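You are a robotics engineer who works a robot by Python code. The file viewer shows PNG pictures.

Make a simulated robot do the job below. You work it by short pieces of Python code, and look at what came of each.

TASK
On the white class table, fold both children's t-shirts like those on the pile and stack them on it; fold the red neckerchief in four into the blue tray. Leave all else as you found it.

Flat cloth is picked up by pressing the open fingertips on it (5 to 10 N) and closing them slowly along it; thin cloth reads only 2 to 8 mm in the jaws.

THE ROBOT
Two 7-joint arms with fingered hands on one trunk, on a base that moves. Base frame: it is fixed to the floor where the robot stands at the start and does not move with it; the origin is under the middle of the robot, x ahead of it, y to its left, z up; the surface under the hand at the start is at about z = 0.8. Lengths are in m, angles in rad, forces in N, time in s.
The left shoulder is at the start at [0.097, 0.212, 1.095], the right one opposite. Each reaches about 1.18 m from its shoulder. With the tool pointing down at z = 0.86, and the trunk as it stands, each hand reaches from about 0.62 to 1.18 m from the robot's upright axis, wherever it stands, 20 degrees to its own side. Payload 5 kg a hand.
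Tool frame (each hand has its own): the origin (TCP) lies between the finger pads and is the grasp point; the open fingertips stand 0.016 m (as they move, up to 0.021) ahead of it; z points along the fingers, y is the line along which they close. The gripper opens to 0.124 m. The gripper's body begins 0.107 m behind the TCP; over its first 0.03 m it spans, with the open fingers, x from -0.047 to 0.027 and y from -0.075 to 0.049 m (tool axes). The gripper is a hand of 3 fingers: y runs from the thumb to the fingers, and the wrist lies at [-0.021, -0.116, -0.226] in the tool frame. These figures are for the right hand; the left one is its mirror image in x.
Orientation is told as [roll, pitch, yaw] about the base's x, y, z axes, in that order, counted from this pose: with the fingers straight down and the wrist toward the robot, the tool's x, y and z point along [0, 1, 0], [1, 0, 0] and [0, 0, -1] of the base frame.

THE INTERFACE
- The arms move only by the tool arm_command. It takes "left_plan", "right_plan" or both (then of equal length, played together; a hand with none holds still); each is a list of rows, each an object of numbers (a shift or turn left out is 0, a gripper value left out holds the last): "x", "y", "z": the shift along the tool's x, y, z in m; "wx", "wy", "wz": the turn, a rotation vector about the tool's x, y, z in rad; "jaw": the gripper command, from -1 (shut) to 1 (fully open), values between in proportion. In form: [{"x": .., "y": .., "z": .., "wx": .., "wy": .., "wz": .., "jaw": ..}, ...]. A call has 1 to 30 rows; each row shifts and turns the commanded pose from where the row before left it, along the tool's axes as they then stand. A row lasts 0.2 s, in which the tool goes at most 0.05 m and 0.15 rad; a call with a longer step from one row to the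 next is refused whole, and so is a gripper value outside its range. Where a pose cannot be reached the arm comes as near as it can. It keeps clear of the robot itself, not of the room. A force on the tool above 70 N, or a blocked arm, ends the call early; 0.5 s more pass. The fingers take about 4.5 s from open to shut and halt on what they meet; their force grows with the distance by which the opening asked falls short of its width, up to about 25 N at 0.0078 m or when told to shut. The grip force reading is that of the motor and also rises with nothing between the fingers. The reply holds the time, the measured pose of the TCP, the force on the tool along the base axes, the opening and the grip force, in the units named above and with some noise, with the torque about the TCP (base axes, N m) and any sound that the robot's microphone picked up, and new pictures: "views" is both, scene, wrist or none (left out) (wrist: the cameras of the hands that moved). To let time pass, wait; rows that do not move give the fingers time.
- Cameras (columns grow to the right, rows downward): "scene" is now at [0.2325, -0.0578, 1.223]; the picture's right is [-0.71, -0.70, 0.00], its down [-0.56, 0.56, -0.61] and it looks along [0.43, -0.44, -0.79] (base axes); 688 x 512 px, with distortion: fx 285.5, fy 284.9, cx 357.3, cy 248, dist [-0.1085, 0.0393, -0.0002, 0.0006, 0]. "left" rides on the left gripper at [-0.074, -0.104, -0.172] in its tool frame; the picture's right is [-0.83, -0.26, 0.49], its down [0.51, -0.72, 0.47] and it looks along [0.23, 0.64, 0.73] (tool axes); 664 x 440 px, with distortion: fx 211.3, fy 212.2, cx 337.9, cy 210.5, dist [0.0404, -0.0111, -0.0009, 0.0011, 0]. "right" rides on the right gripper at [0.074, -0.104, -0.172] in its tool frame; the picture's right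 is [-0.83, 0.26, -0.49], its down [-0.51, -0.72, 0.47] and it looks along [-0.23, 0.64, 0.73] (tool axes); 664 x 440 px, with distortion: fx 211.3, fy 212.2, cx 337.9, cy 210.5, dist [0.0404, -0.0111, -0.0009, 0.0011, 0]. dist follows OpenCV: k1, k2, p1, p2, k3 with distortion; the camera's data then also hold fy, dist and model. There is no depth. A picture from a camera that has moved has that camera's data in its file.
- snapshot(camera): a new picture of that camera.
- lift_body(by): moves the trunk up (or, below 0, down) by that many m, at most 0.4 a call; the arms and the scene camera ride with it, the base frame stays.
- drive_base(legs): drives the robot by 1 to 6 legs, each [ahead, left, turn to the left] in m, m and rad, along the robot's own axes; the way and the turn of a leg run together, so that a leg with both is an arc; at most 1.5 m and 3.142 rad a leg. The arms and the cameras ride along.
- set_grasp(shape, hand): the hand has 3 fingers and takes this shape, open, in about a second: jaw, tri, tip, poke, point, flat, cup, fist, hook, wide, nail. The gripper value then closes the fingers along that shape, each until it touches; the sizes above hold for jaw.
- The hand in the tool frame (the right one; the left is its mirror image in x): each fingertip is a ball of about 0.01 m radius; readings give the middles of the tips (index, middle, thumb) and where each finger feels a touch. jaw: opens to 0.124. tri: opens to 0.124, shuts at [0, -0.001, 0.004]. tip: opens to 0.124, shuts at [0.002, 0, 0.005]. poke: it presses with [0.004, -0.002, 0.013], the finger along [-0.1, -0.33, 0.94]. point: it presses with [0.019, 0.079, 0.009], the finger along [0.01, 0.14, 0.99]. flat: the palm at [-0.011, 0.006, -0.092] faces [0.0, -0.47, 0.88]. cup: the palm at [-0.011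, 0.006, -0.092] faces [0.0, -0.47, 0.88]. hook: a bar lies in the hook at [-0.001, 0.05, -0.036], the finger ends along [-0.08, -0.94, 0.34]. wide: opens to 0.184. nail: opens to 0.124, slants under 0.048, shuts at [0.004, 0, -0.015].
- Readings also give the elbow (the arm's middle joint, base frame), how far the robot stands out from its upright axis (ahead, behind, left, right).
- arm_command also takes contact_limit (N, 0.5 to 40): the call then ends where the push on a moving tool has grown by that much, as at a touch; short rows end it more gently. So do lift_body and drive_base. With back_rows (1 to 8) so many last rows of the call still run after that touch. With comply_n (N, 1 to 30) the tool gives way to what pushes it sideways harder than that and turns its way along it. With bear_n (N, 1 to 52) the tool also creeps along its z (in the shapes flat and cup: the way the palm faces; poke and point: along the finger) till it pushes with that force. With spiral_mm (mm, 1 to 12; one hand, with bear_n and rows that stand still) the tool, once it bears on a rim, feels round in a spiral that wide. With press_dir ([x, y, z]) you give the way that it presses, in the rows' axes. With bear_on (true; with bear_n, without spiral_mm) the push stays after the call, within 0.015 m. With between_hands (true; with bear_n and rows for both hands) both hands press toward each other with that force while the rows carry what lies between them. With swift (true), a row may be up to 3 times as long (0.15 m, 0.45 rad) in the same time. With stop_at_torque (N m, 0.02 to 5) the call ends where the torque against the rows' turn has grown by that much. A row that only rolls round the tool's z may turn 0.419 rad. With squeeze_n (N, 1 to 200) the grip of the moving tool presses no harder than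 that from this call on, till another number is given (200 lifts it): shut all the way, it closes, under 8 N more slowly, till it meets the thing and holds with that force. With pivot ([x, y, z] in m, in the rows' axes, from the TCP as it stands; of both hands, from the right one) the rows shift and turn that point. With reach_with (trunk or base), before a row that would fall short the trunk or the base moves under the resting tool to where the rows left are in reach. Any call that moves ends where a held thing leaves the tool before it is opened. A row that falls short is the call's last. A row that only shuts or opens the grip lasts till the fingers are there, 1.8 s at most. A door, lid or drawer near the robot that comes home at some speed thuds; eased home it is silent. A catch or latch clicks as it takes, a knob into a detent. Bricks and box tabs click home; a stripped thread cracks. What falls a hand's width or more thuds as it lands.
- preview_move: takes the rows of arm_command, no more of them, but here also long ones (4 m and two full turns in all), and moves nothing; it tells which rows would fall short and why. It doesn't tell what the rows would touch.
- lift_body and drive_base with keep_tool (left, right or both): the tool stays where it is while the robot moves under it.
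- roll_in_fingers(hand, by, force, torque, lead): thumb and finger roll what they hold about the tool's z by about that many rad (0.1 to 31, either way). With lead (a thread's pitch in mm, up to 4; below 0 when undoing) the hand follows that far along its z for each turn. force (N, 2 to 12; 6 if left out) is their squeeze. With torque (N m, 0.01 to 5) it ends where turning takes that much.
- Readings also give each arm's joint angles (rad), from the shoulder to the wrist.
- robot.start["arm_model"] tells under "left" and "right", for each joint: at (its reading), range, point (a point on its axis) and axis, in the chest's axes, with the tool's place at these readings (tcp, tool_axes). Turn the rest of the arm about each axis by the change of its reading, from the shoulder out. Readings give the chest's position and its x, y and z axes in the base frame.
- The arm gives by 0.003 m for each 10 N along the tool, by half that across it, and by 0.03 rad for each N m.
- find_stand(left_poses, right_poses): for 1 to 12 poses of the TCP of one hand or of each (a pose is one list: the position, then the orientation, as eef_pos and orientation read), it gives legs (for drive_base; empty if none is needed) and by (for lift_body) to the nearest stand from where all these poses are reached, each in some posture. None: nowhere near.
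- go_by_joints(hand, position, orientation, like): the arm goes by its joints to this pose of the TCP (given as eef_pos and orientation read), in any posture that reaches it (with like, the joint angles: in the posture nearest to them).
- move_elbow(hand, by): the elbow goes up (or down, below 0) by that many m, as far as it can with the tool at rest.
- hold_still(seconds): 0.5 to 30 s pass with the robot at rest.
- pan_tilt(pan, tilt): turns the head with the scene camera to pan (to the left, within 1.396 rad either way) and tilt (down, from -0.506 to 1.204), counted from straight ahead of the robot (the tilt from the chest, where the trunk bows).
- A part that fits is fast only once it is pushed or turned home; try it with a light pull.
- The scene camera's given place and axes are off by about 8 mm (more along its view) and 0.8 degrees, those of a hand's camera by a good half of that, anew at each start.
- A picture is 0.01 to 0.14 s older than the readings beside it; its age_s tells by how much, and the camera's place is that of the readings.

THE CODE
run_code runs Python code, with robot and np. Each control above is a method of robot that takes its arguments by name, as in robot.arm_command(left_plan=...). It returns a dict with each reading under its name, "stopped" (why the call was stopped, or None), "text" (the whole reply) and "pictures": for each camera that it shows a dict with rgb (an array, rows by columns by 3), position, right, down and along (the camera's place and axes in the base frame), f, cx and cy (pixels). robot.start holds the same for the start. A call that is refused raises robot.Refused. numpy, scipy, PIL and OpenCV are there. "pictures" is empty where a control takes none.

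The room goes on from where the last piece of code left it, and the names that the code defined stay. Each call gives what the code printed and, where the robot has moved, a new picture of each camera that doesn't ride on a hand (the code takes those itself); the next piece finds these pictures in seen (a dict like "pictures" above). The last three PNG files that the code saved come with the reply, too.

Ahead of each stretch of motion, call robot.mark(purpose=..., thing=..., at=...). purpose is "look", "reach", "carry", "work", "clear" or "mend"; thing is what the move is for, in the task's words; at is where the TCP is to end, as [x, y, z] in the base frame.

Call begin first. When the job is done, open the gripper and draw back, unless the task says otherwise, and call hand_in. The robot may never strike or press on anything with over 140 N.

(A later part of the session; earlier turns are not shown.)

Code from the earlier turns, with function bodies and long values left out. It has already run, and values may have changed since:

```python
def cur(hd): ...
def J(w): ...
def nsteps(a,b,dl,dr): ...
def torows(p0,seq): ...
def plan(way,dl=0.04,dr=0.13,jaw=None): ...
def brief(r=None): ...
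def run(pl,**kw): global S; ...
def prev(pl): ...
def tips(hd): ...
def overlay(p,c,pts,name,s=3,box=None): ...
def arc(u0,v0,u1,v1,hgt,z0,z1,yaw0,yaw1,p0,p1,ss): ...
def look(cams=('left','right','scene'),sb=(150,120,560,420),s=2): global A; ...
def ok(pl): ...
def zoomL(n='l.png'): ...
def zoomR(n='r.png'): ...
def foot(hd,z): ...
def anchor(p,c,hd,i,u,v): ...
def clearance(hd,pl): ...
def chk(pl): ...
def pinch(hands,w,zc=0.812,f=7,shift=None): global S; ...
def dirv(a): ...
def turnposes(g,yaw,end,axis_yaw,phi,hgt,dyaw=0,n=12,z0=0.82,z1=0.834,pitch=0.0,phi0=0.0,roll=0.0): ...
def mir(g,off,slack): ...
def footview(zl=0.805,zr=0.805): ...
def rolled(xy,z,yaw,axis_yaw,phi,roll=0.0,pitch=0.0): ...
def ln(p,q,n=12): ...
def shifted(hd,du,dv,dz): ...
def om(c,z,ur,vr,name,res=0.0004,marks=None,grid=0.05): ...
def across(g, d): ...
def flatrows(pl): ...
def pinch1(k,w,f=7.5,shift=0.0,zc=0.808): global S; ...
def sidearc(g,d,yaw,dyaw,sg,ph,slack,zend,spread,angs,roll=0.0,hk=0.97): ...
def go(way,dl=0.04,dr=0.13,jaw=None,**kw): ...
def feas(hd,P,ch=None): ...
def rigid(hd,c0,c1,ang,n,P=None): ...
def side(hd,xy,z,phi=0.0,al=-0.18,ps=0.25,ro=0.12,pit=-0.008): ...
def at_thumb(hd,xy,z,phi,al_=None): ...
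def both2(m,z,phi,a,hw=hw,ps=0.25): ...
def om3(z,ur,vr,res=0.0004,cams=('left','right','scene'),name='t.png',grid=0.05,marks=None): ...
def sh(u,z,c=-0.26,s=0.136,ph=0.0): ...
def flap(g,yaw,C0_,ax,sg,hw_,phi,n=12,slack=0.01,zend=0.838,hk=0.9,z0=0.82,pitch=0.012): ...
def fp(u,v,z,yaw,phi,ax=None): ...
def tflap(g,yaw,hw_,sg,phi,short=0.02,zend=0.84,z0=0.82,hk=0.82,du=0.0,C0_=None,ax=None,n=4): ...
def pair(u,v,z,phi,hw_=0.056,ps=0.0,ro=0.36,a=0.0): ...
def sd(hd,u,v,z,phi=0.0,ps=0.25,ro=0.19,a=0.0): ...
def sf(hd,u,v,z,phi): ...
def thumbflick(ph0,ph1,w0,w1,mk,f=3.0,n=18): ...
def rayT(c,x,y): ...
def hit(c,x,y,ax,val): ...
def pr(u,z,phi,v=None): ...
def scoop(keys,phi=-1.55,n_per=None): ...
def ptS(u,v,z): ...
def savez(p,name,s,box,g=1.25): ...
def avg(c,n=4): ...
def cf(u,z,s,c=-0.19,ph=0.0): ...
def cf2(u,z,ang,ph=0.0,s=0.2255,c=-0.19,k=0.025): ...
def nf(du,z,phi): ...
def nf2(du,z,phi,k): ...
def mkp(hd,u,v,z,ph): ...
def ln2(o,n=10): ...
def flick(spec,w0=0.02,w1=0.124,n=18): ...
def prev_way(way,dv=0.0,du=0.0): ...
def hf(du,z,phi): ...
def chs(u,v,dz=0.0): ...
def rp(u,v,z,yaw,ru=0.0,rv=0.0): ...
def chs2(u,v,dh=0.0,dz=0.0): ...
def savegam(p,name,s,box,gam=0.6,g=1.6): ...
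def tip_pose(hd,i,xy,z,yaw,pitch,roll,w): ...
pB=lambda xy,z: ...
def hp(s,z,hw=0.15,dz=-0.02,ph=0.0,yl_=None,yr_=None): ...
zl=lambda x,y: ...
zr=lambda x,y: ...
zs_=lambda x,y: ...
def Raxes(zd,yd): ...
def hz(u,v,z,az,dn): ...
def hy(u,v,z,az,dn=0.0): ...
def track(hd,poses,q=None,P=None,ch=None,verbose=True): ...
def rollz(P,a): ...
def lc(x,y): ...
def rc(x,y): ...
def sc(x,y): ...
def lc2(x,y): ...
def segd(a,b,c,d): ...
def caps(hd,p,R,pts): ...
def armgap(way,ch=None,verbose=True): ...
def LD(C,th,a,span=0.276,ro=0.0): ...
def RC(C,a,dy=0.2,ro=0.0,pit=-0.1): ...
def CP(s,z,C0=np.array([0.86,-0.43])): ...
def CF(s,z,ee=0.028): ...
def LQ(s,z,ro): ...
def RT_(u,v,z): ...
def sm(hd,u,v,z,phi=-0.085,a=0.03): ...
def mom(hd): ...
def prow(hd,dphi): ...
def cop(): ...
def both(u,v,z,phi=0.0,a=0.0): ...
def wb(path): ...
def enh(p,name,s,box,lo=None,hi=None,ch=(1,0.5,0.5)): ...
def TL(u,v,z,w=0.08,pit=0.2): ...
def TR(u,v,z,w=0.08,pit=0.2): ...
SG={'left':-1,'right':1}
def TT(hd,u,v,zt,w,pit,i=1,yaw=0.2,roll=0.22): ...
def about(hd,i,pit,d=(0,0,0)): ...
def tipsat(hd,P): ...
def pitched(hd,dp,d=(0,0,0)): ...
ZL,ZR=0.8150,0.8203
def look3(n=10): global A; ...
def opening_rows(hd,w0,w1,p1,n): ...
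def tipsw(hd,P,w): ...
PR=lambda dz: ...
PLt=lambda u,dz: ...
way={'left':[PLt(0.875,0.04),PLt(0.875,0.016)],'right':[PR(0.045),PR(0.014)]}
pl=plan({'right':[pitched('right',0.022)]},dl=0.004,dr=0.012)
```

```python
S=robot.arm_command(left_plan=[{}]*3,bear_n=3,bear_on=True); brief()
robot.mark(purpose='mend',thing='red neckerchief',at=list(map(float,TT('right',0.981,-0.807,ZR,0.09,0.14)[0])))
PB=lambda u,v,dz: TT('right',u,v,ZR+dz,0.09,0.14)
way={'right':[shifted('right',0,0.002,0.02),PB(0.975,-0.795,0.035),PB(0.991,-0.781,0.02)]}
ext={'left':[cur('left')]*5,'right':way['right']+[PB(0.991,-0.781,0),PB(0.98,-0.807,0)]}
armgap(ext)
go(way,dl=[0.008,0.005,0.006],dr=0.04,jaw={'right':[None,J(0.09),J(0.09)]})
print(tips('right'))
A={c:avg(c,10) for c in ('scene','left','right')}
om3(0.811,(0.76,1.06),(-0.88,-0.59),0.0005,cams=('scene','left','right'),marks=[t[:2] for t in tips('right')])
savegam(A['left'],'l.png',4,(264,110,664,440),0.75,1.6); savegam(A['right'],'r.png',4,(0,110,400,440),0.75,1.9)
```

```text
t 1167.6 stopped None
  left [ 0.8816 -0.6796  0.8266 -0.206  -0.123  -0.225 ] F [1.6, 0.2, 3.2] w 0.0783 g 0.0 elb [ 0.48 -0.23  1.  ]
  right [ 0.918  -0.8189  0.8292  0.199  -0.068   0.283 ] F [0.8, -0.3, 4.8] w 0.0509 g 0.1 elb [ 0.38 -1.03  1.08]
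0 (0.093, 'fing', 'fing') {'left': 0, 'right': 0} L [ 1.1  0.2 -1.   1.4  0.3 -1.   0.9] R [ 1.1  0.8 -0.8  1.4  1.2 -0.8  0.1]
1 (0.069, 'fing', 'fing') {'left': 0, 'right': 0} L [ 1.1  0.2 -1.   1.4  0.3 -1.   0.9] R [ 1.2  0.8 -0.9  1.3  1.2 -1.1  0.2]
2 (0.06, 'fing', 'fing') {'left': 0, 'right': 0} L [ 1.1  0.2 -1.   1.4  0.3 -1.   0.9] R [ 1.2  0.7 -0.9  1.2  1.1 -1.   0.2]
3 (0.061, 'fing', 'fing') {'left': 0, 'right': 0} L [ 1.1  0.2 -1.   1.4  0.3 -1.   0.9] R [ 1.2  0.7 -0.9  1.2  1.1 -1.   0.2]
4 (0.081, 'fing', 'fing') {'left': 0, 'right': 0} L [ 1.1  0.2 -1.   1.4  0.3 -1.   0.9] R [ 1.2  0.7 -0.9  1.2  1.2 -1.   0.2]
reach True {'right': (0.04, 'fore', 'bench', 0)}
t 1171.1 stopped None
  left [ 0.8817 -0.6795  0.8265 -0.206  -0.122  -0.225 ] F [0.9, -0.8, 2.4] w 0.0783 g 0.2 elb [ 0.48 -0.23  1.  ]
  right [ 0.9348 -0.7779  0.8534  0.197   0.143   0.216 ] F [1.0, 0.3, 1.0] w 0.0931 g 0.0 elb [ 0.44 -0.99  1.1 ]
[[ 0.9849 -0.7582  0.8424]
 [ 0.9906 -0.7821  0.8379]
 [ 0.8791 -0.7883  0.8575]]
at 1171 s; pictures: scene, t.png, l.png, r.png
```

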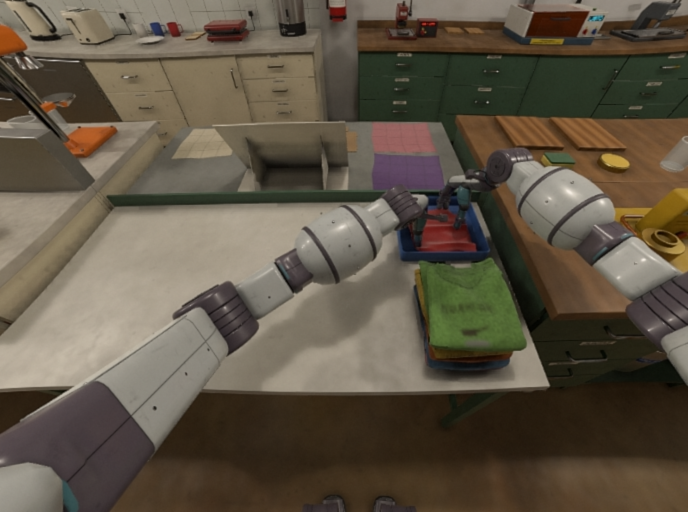

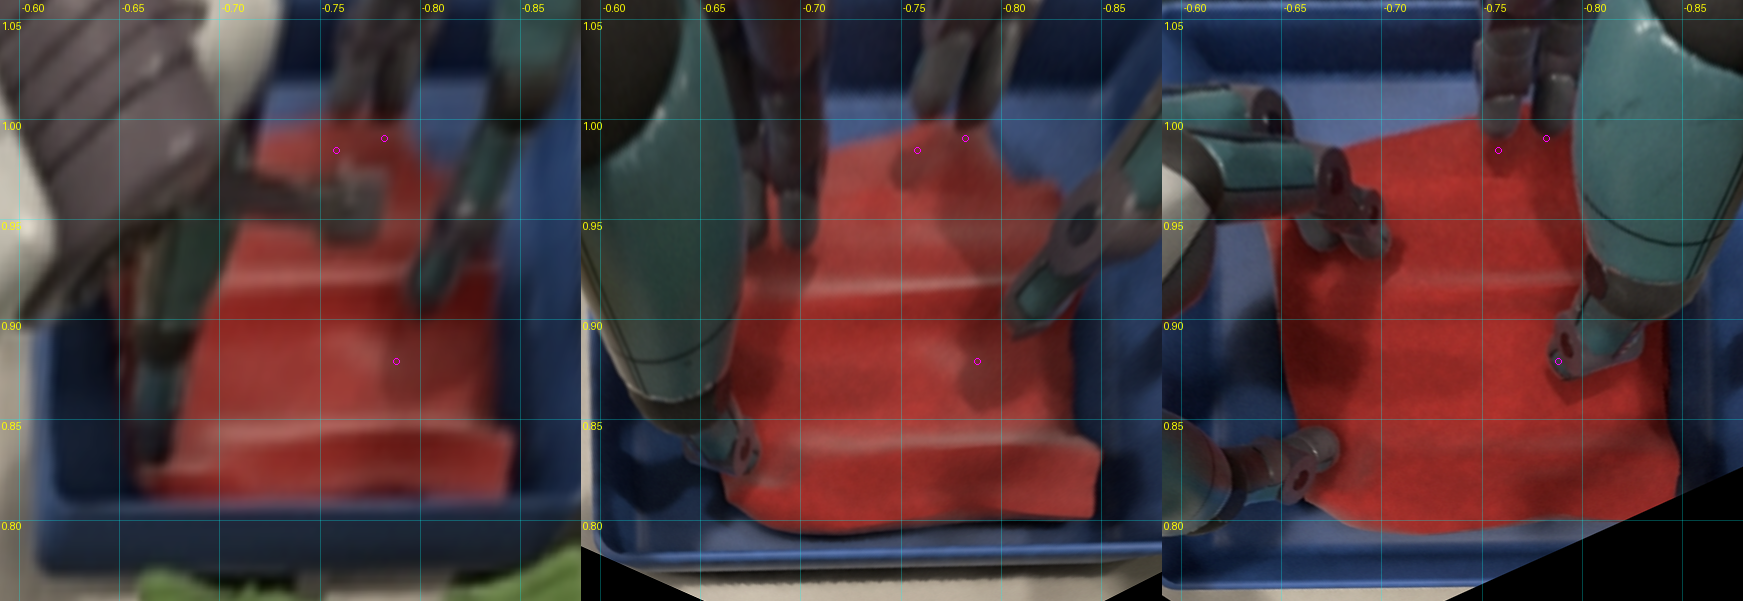

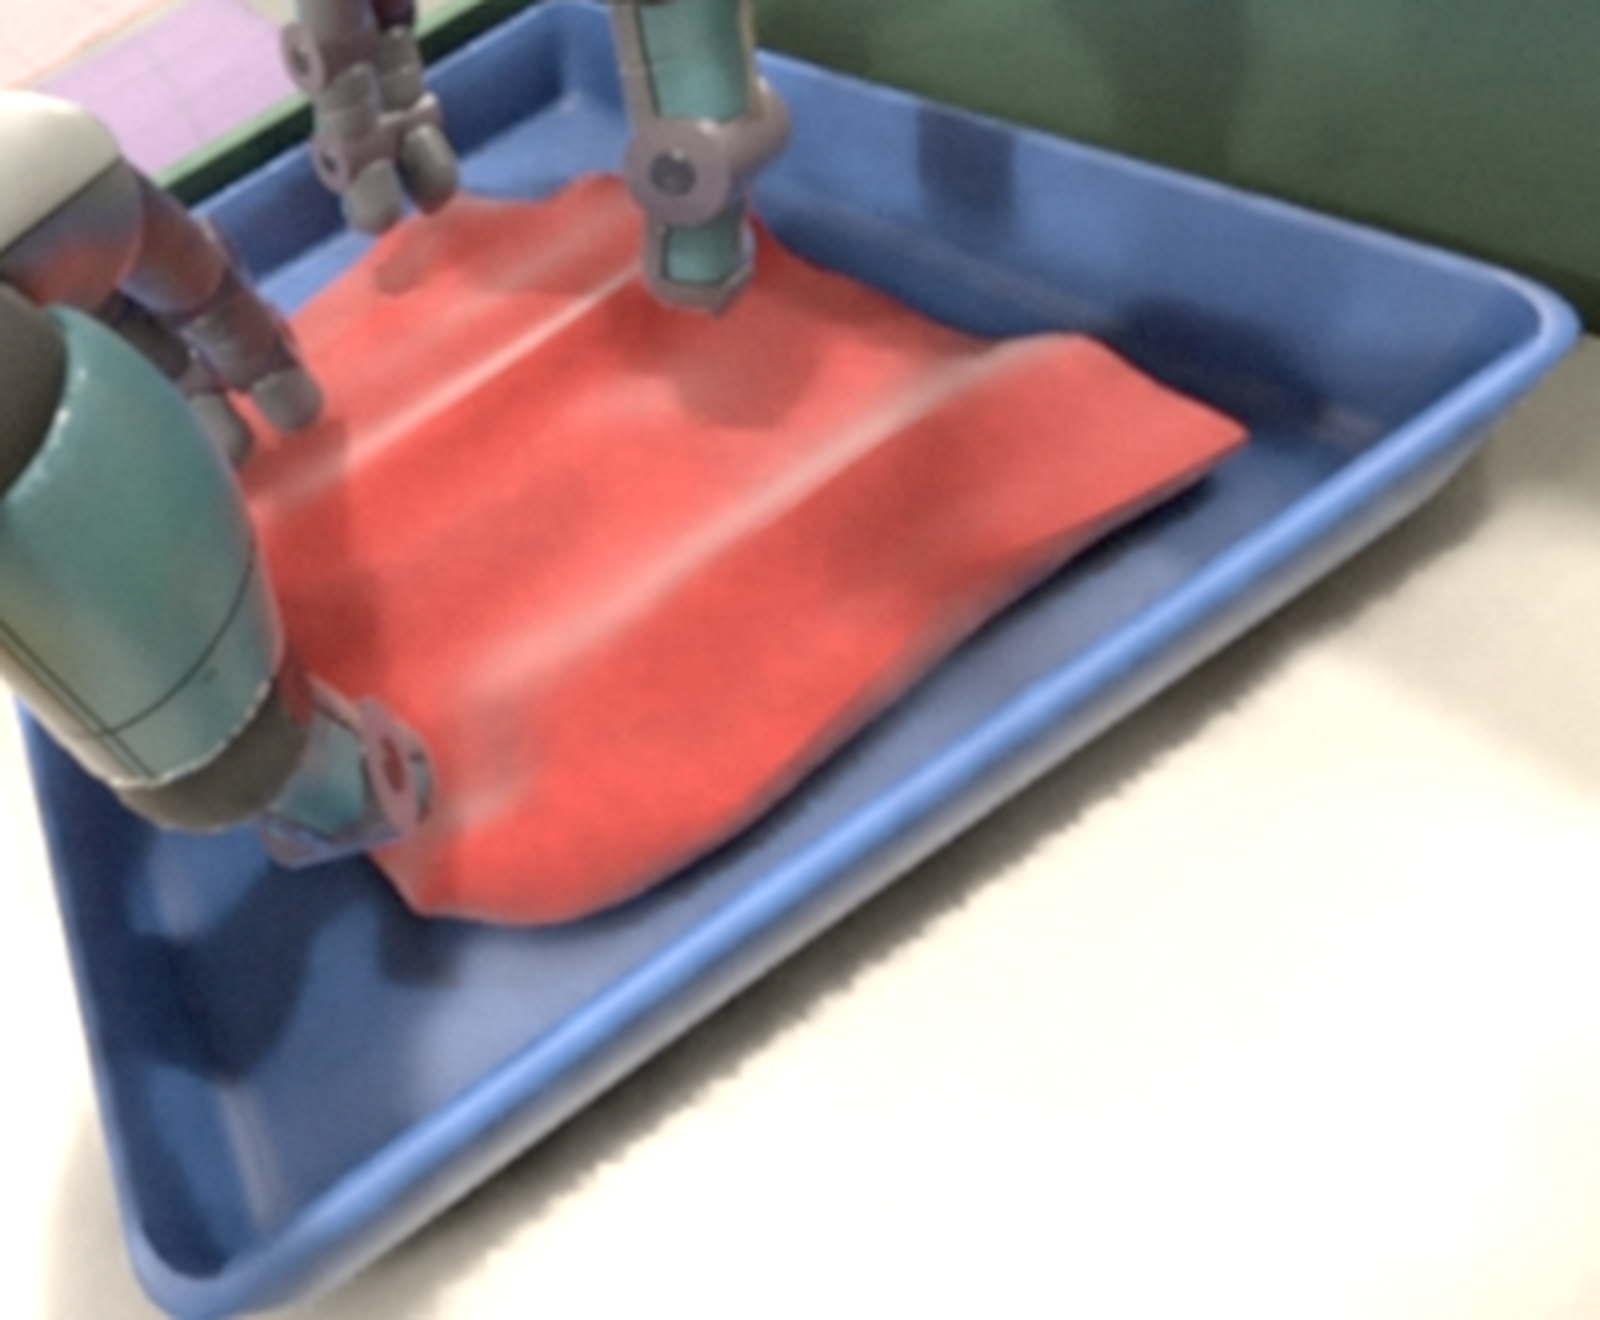

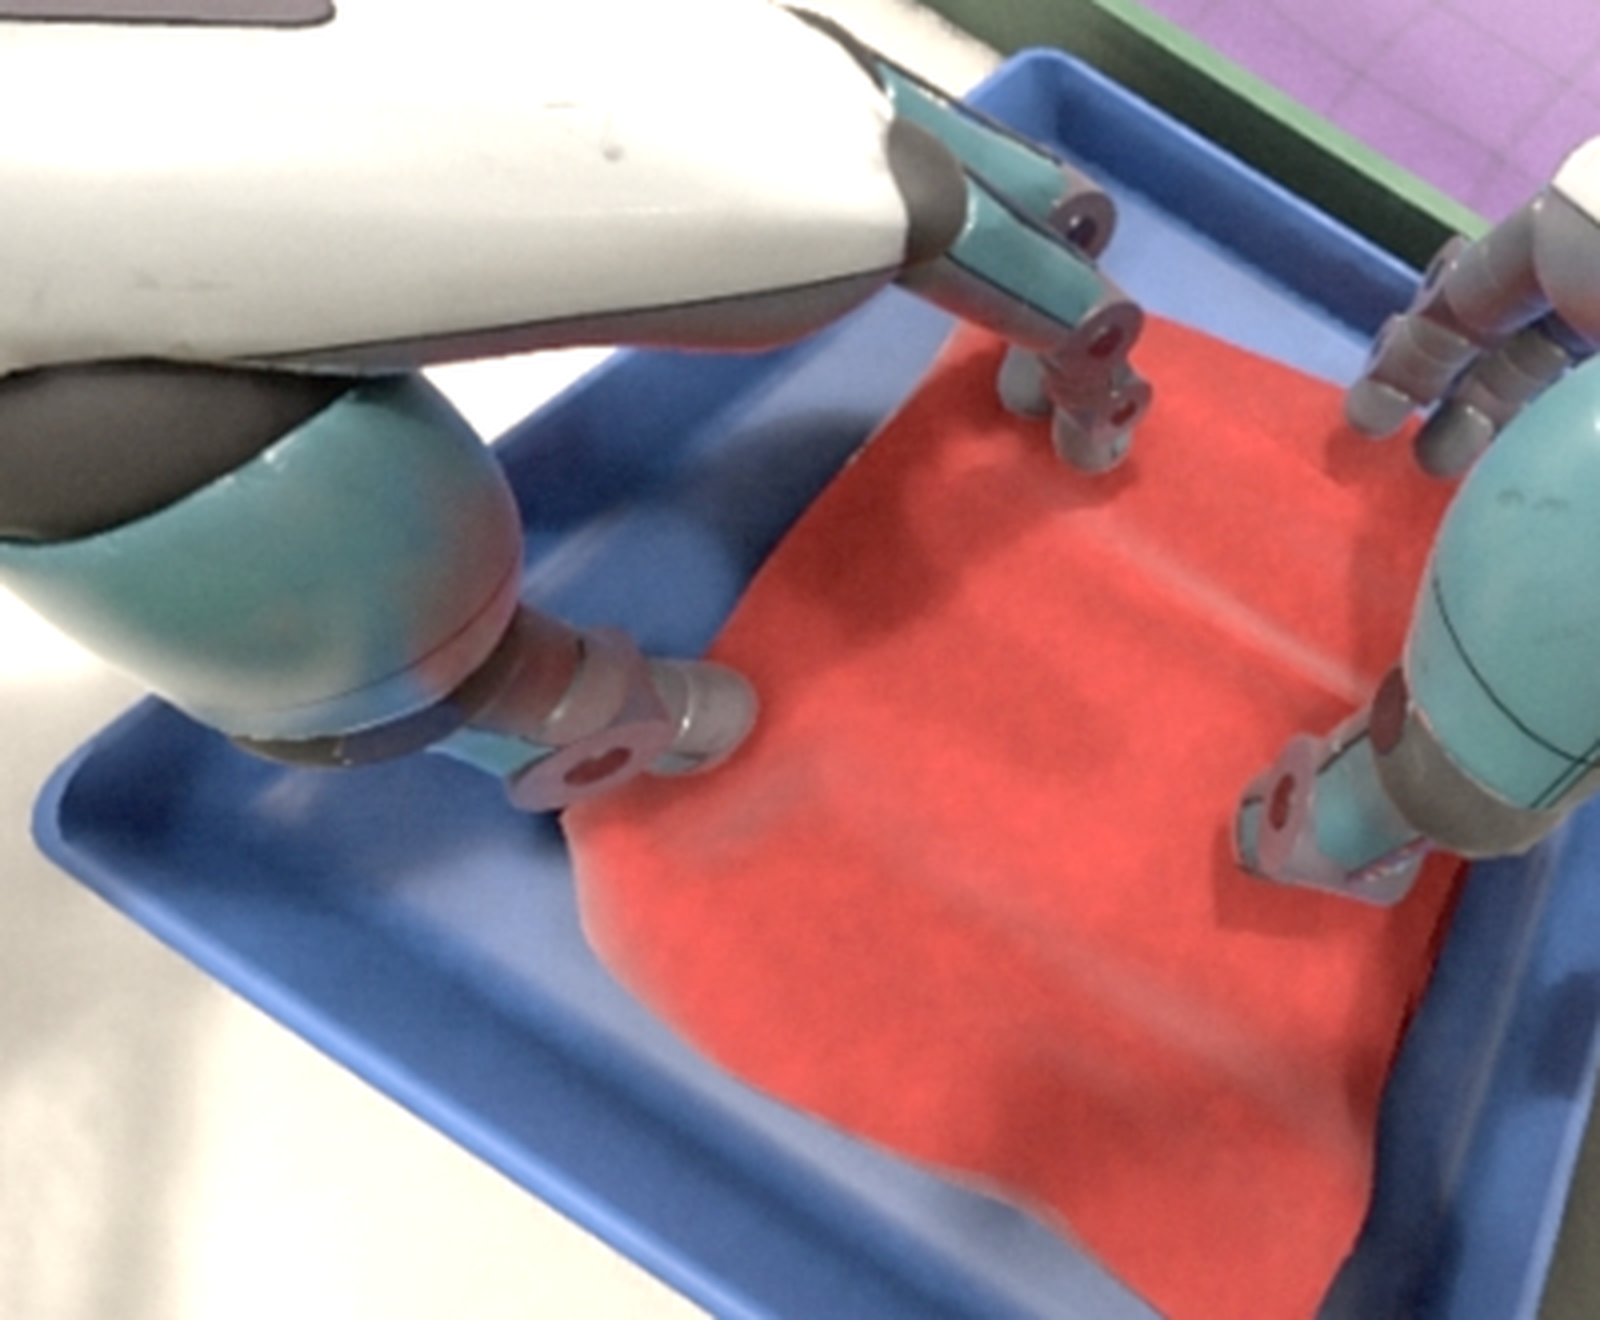

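```python
go({'right':[PB(0.991,-0.781,0.008),PB(0.991,-0.781,0.002)]},dl=[0.006,0.003],contact_limit=3)
pl=plan({'right':[shifted('right',-0.013,-0.027,0)]},dl=0.004)
pl['right_plan']=[{}]*3+pl['right_plan']
run(pl,bear_n=3.2,press_dir=[-0.2,0.14,0.97])
print(tips('right'))
look3()
```

```text
reach True {'right': (0.052, 'palm', 'tray', 3)}
t 1172.4 stopped None
  left [ 0.8817 -0.6795  0.827  -0.206  -0.121  -0.225 ] F [1.6, -1.0, 4.7] w 0.0821 g 0.1 elb [ 0.48 -0.23  1.  ]
  right [ 0.9357 -0.7771  0.8383  0.197   0.14    0.225 ] F [0.7, 0.2, 1.2] w 0.0931 g 0.1 elb [ 0.44 -0.99  1.09]
t 1175.1 stopped None
  left [ 0.8818 -0.6791  0.8266 -0.204  -0.124  -0.225 ] F [0.7, -1.1, 2.8] w 0.079 g 0.1 elb [ 0.48 -0.23  1.  ]
  right [ 0.9237 -0.804   0.8362  0.199   0.134   0.223 ] F [1.7, 0.8, 3.8] w 0.0927 g 0.0 elb [ 0.43 -1.    1.09]
[[ 0.9739 -0.7842  0.8257]
 [ 0.9781 -0.8064  0.821 ]
 [ 0.8681 -0.8145  0.8398]]
at 1175 s; pictures: scene, t.png, l.png, r.png
```

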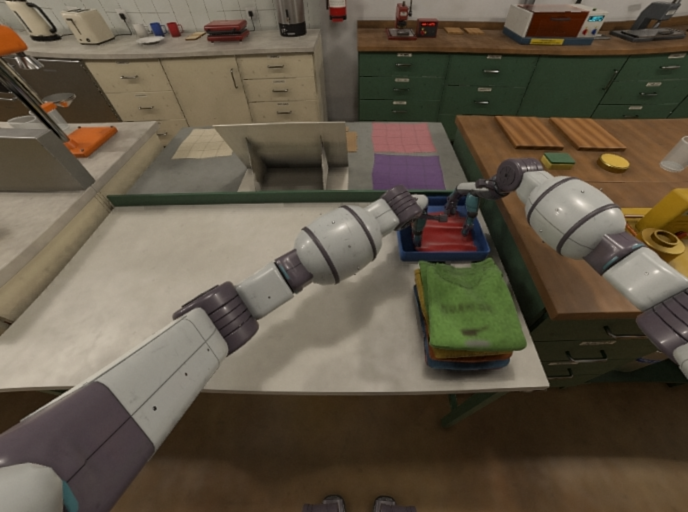

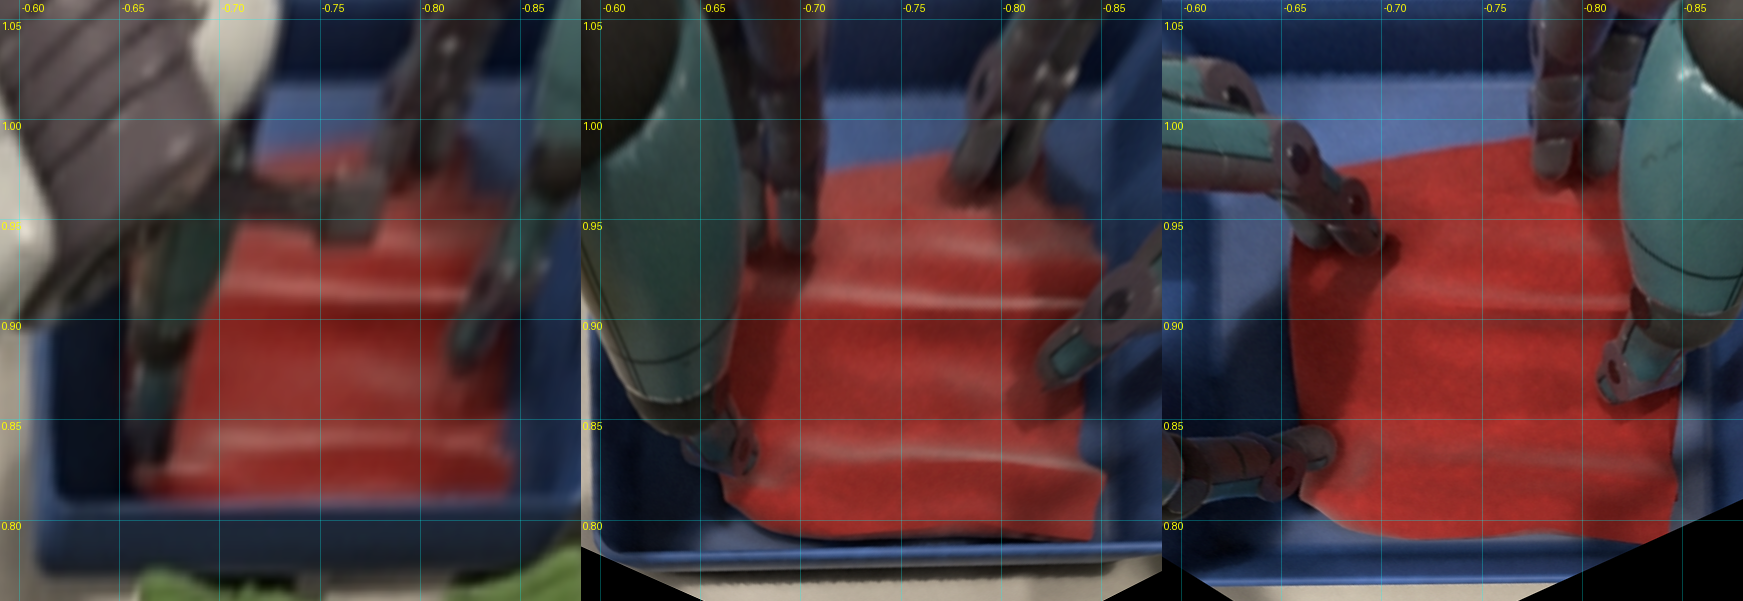

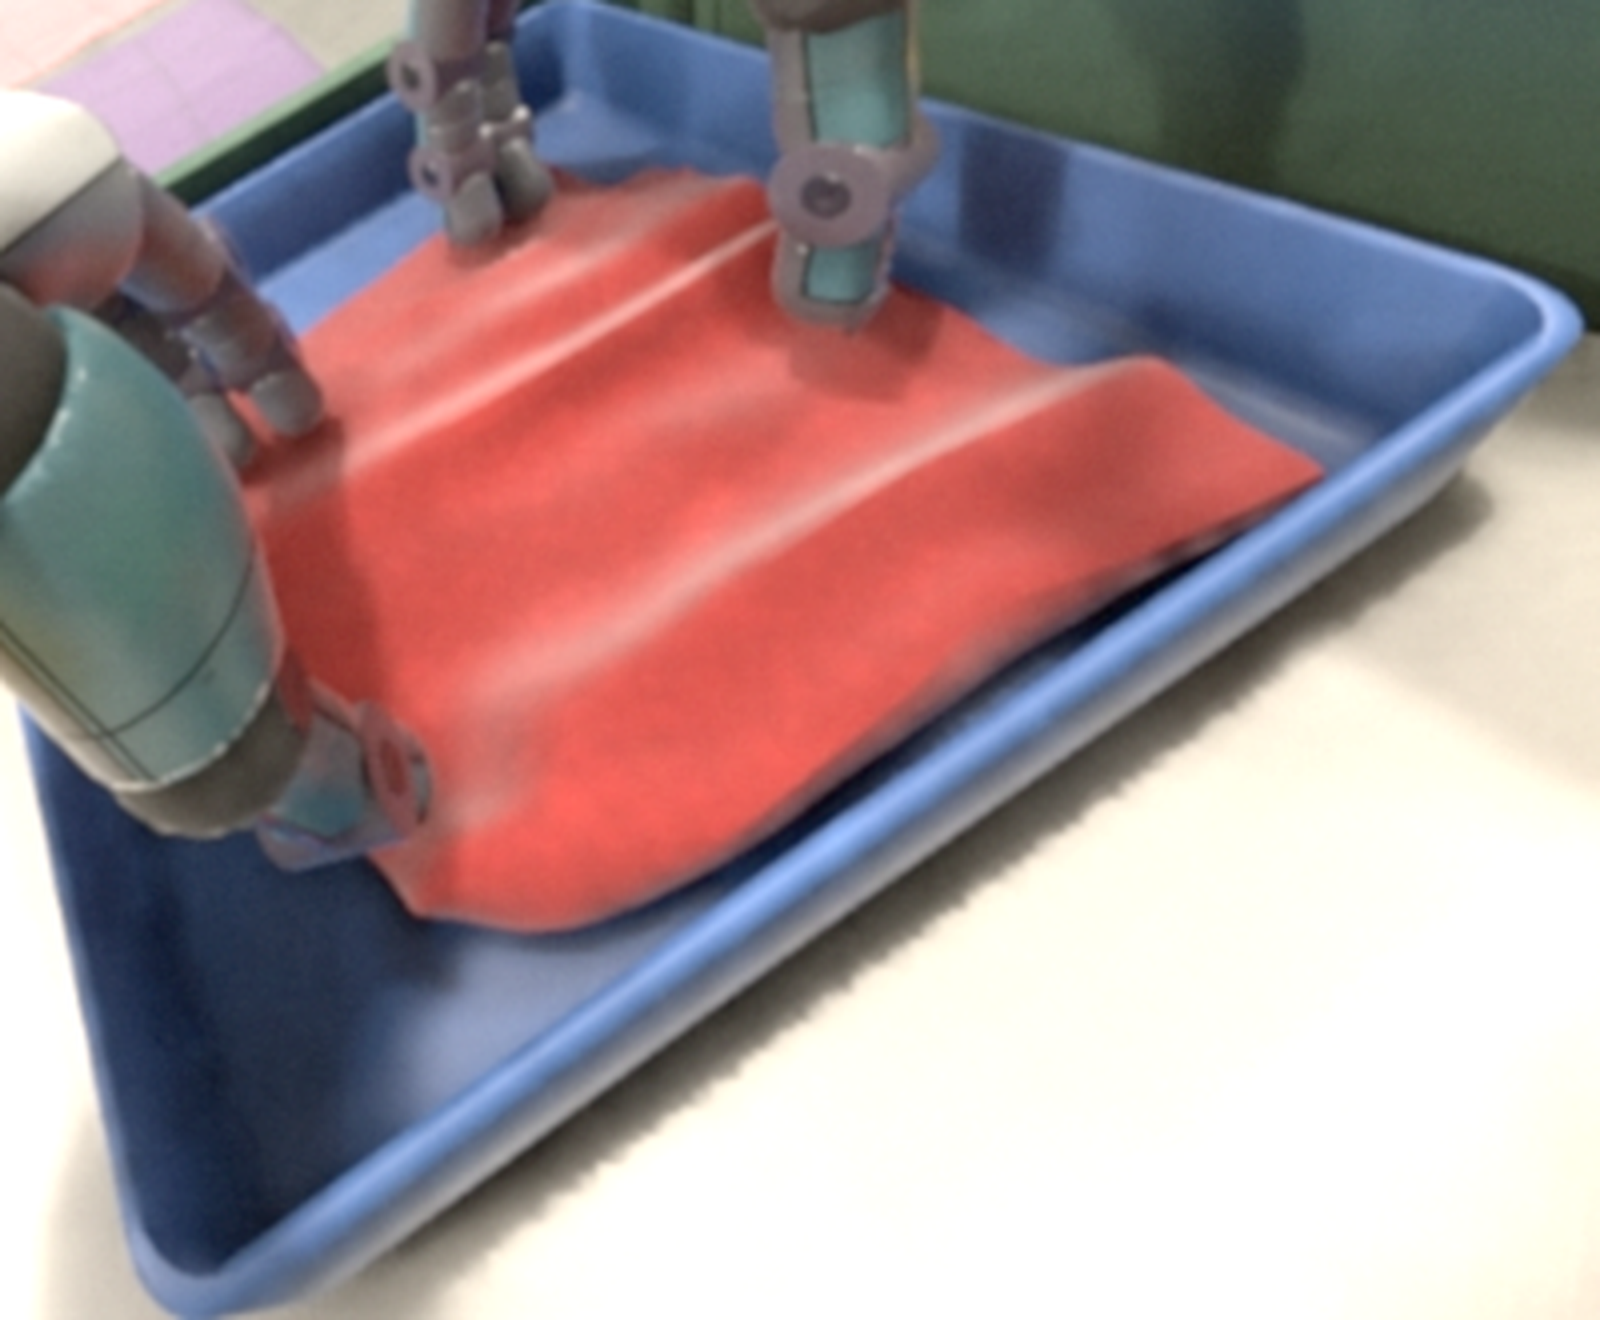

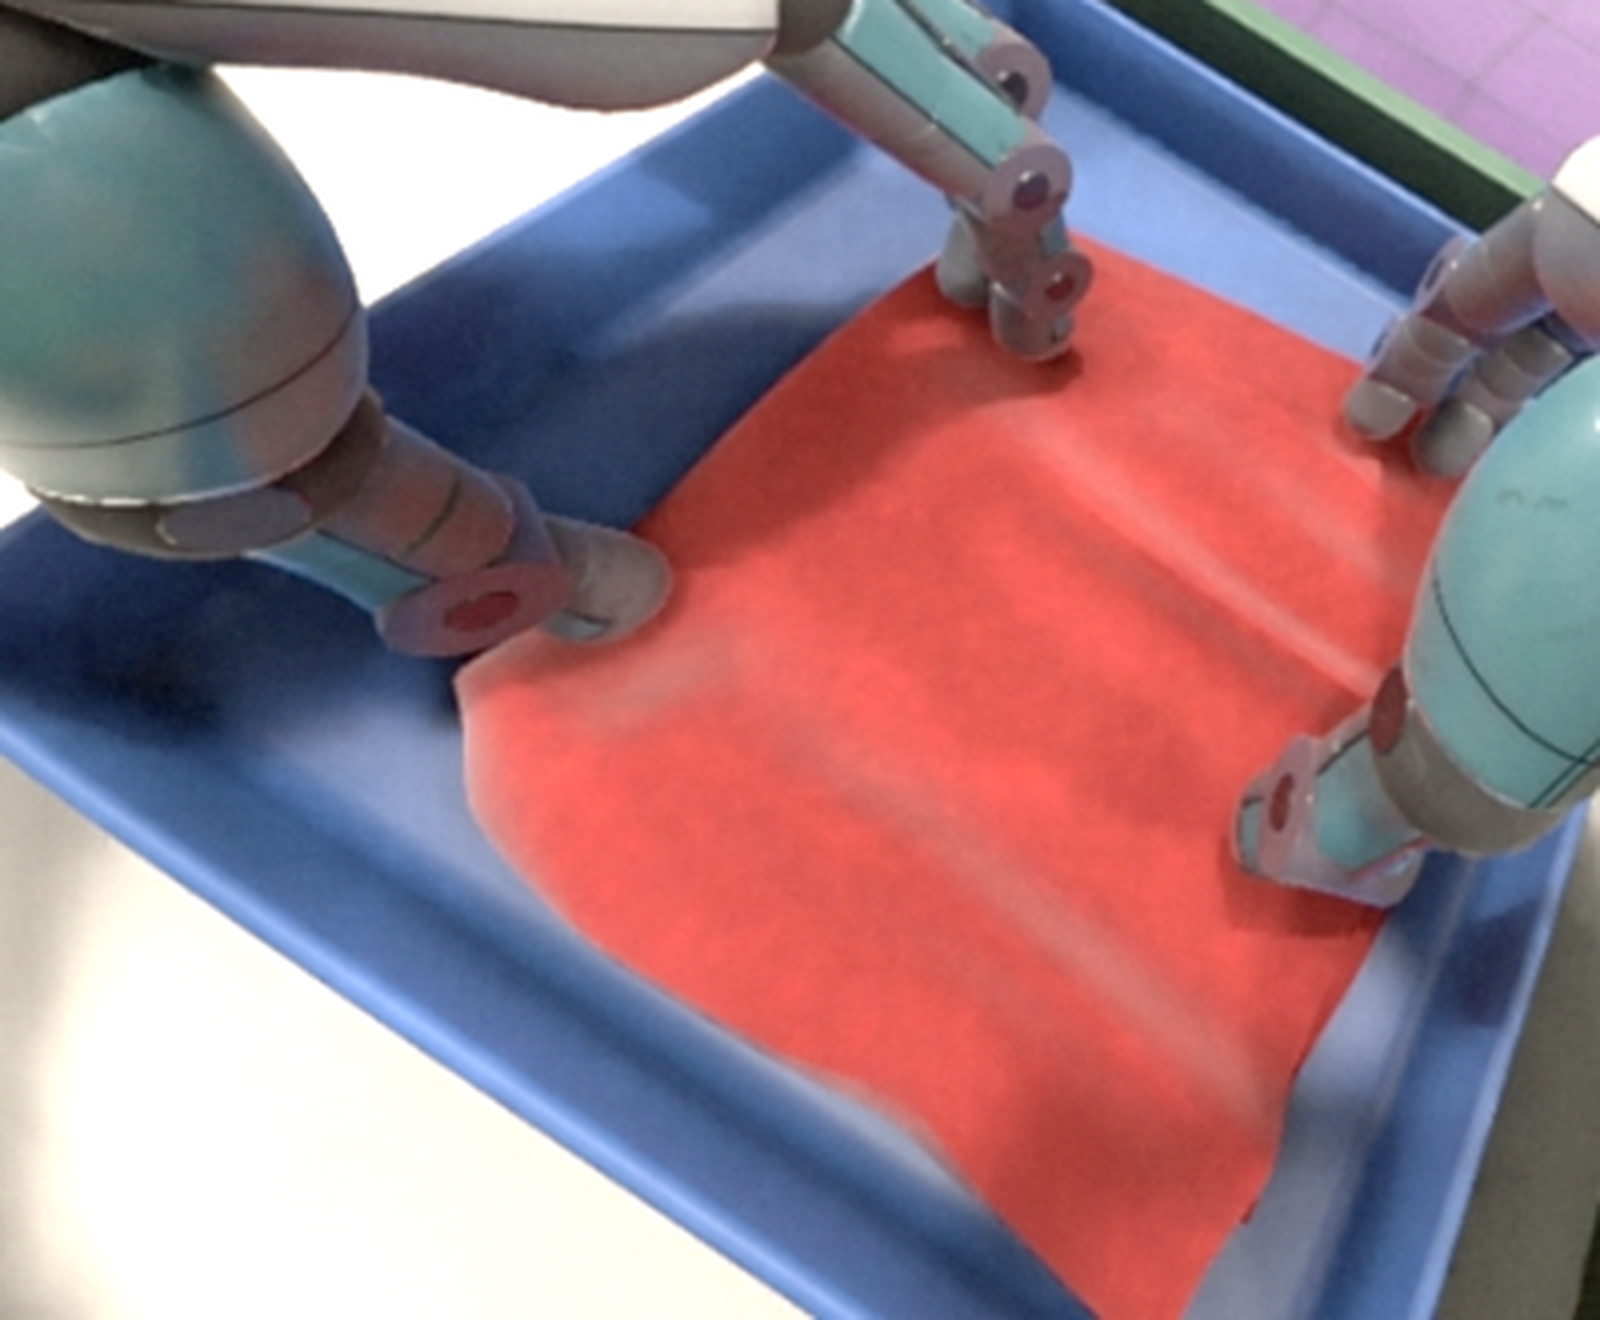

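```python
PA=lambda u,v,dz: TT('left',u,v,ZL+dz,0.078,0.14,roll=0.32)
way={'left':[shifted('left',0.002,0,0.016),PA(0.944,-0.70,0.02),PA(0.944,-0.703,0.0025),PA(0.946,-0.67,0.002)]}
armgap({'left':way['left'],'right':[cur('right')]*4}); print(chk(plan(way,dl=0.02,dr=0.08)))
print(tipsw('left',way['left'][2],0.078))
```

```text
0 (0.081, 'fing', 'fing') {'left': 0, 'right': 0} L [ 1.1  0.2 -1.   1.4  0.3 -1.   0.9] R [ 1.2  0.7 -0.9  1.2  1.2 -1.   0.2]
1 (0.043, 'cam', 'cam') {'left': 0, 'right': 0} L [ 1.2  0.1 -1.   1.2  0.6 -1.1  0.8] R [ 1.2  0.7 -0.9  1.2  1.2 -1.   0.2]
2 (0.038, 'cam', 'cam') {'left': 0, 'right': 0} L [ 1.2  0.1 -1.   1.1  0.6 -1.1  0.8] R [ 1.2  0.7 -0.9  1.2  1.2 -1.   0.2]
3 (0.054, 'cam', 'cam') {'left': 0, 'right': 0} L [ 1.2  0.1 -1.   1.2  0.7 -1.1  0.8] R [ 1.2  0.7 -0.9  1.2  1.2 -1.   0.2]
reach True {'left': (0.044, 'palm', 'tray', 7)}
True
[[ 0.9404 -0.7265  0.8253]
 [ 0.944  -0.703   0.8175]
 [ 0.8468 -0.6985  0.8371]]
at 1175 s; pictures: scene
```

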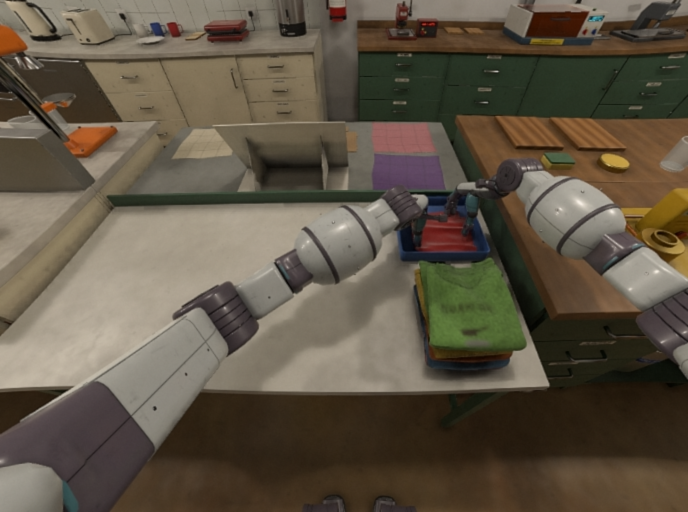

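```python
robot.mark(purpose='mend',thing='red neckerchief',at=list(map(float,way['left'][3][0])))
S=robot.arm_command(right_plan=[{}]*2,bear_n=4,bear_on=True,press_dir=[-0.2,0.14,0.97])
way={'left':[shifted('left',0.002,0,0.016),PA(0.944,-0.70,0.02),PA(0.944,-0.703,0.002),PA(0.946,-0.678,0.0015)]}
go(way,dl=[0.008,0.012,0.006,0.004],dr=0.06)
print(tips('left')); print(tips('right'))
look3()
```

```text
reach True {'left': (0.04, 'palm', 'tray', 0)}
t 1180.0 stopped None
  left [ 0.8981 -0.6826  0.8325 -0.199   0.129  -0.316 ] F [-0.2, -1.1, 3.4] w 0.079 g 0.0 elb [ 0.51 -0.27  1.03]
  right [ 0.9235 -0.8045  0.8369  0.199   0.132   0.223 ] F [1.0, 1.1, 4.6] w 0.0931 g 0.1 elb [ 0.43 -1.    1.09]
[[ 0.9435 -0.7022  0.8255]
 [ 0.9487 -0.6794  0.8164]
 [ 0.8489 -0.6736  0.8362]]
[[ 0.9737 -0.7848  0.8265]
 [ 0.9786 -0.8083  0.8212]
 [ 0.8679 -0.815   0.8403]]
at 1180 s; pictures: scene, t.png, l.png, r.png
```

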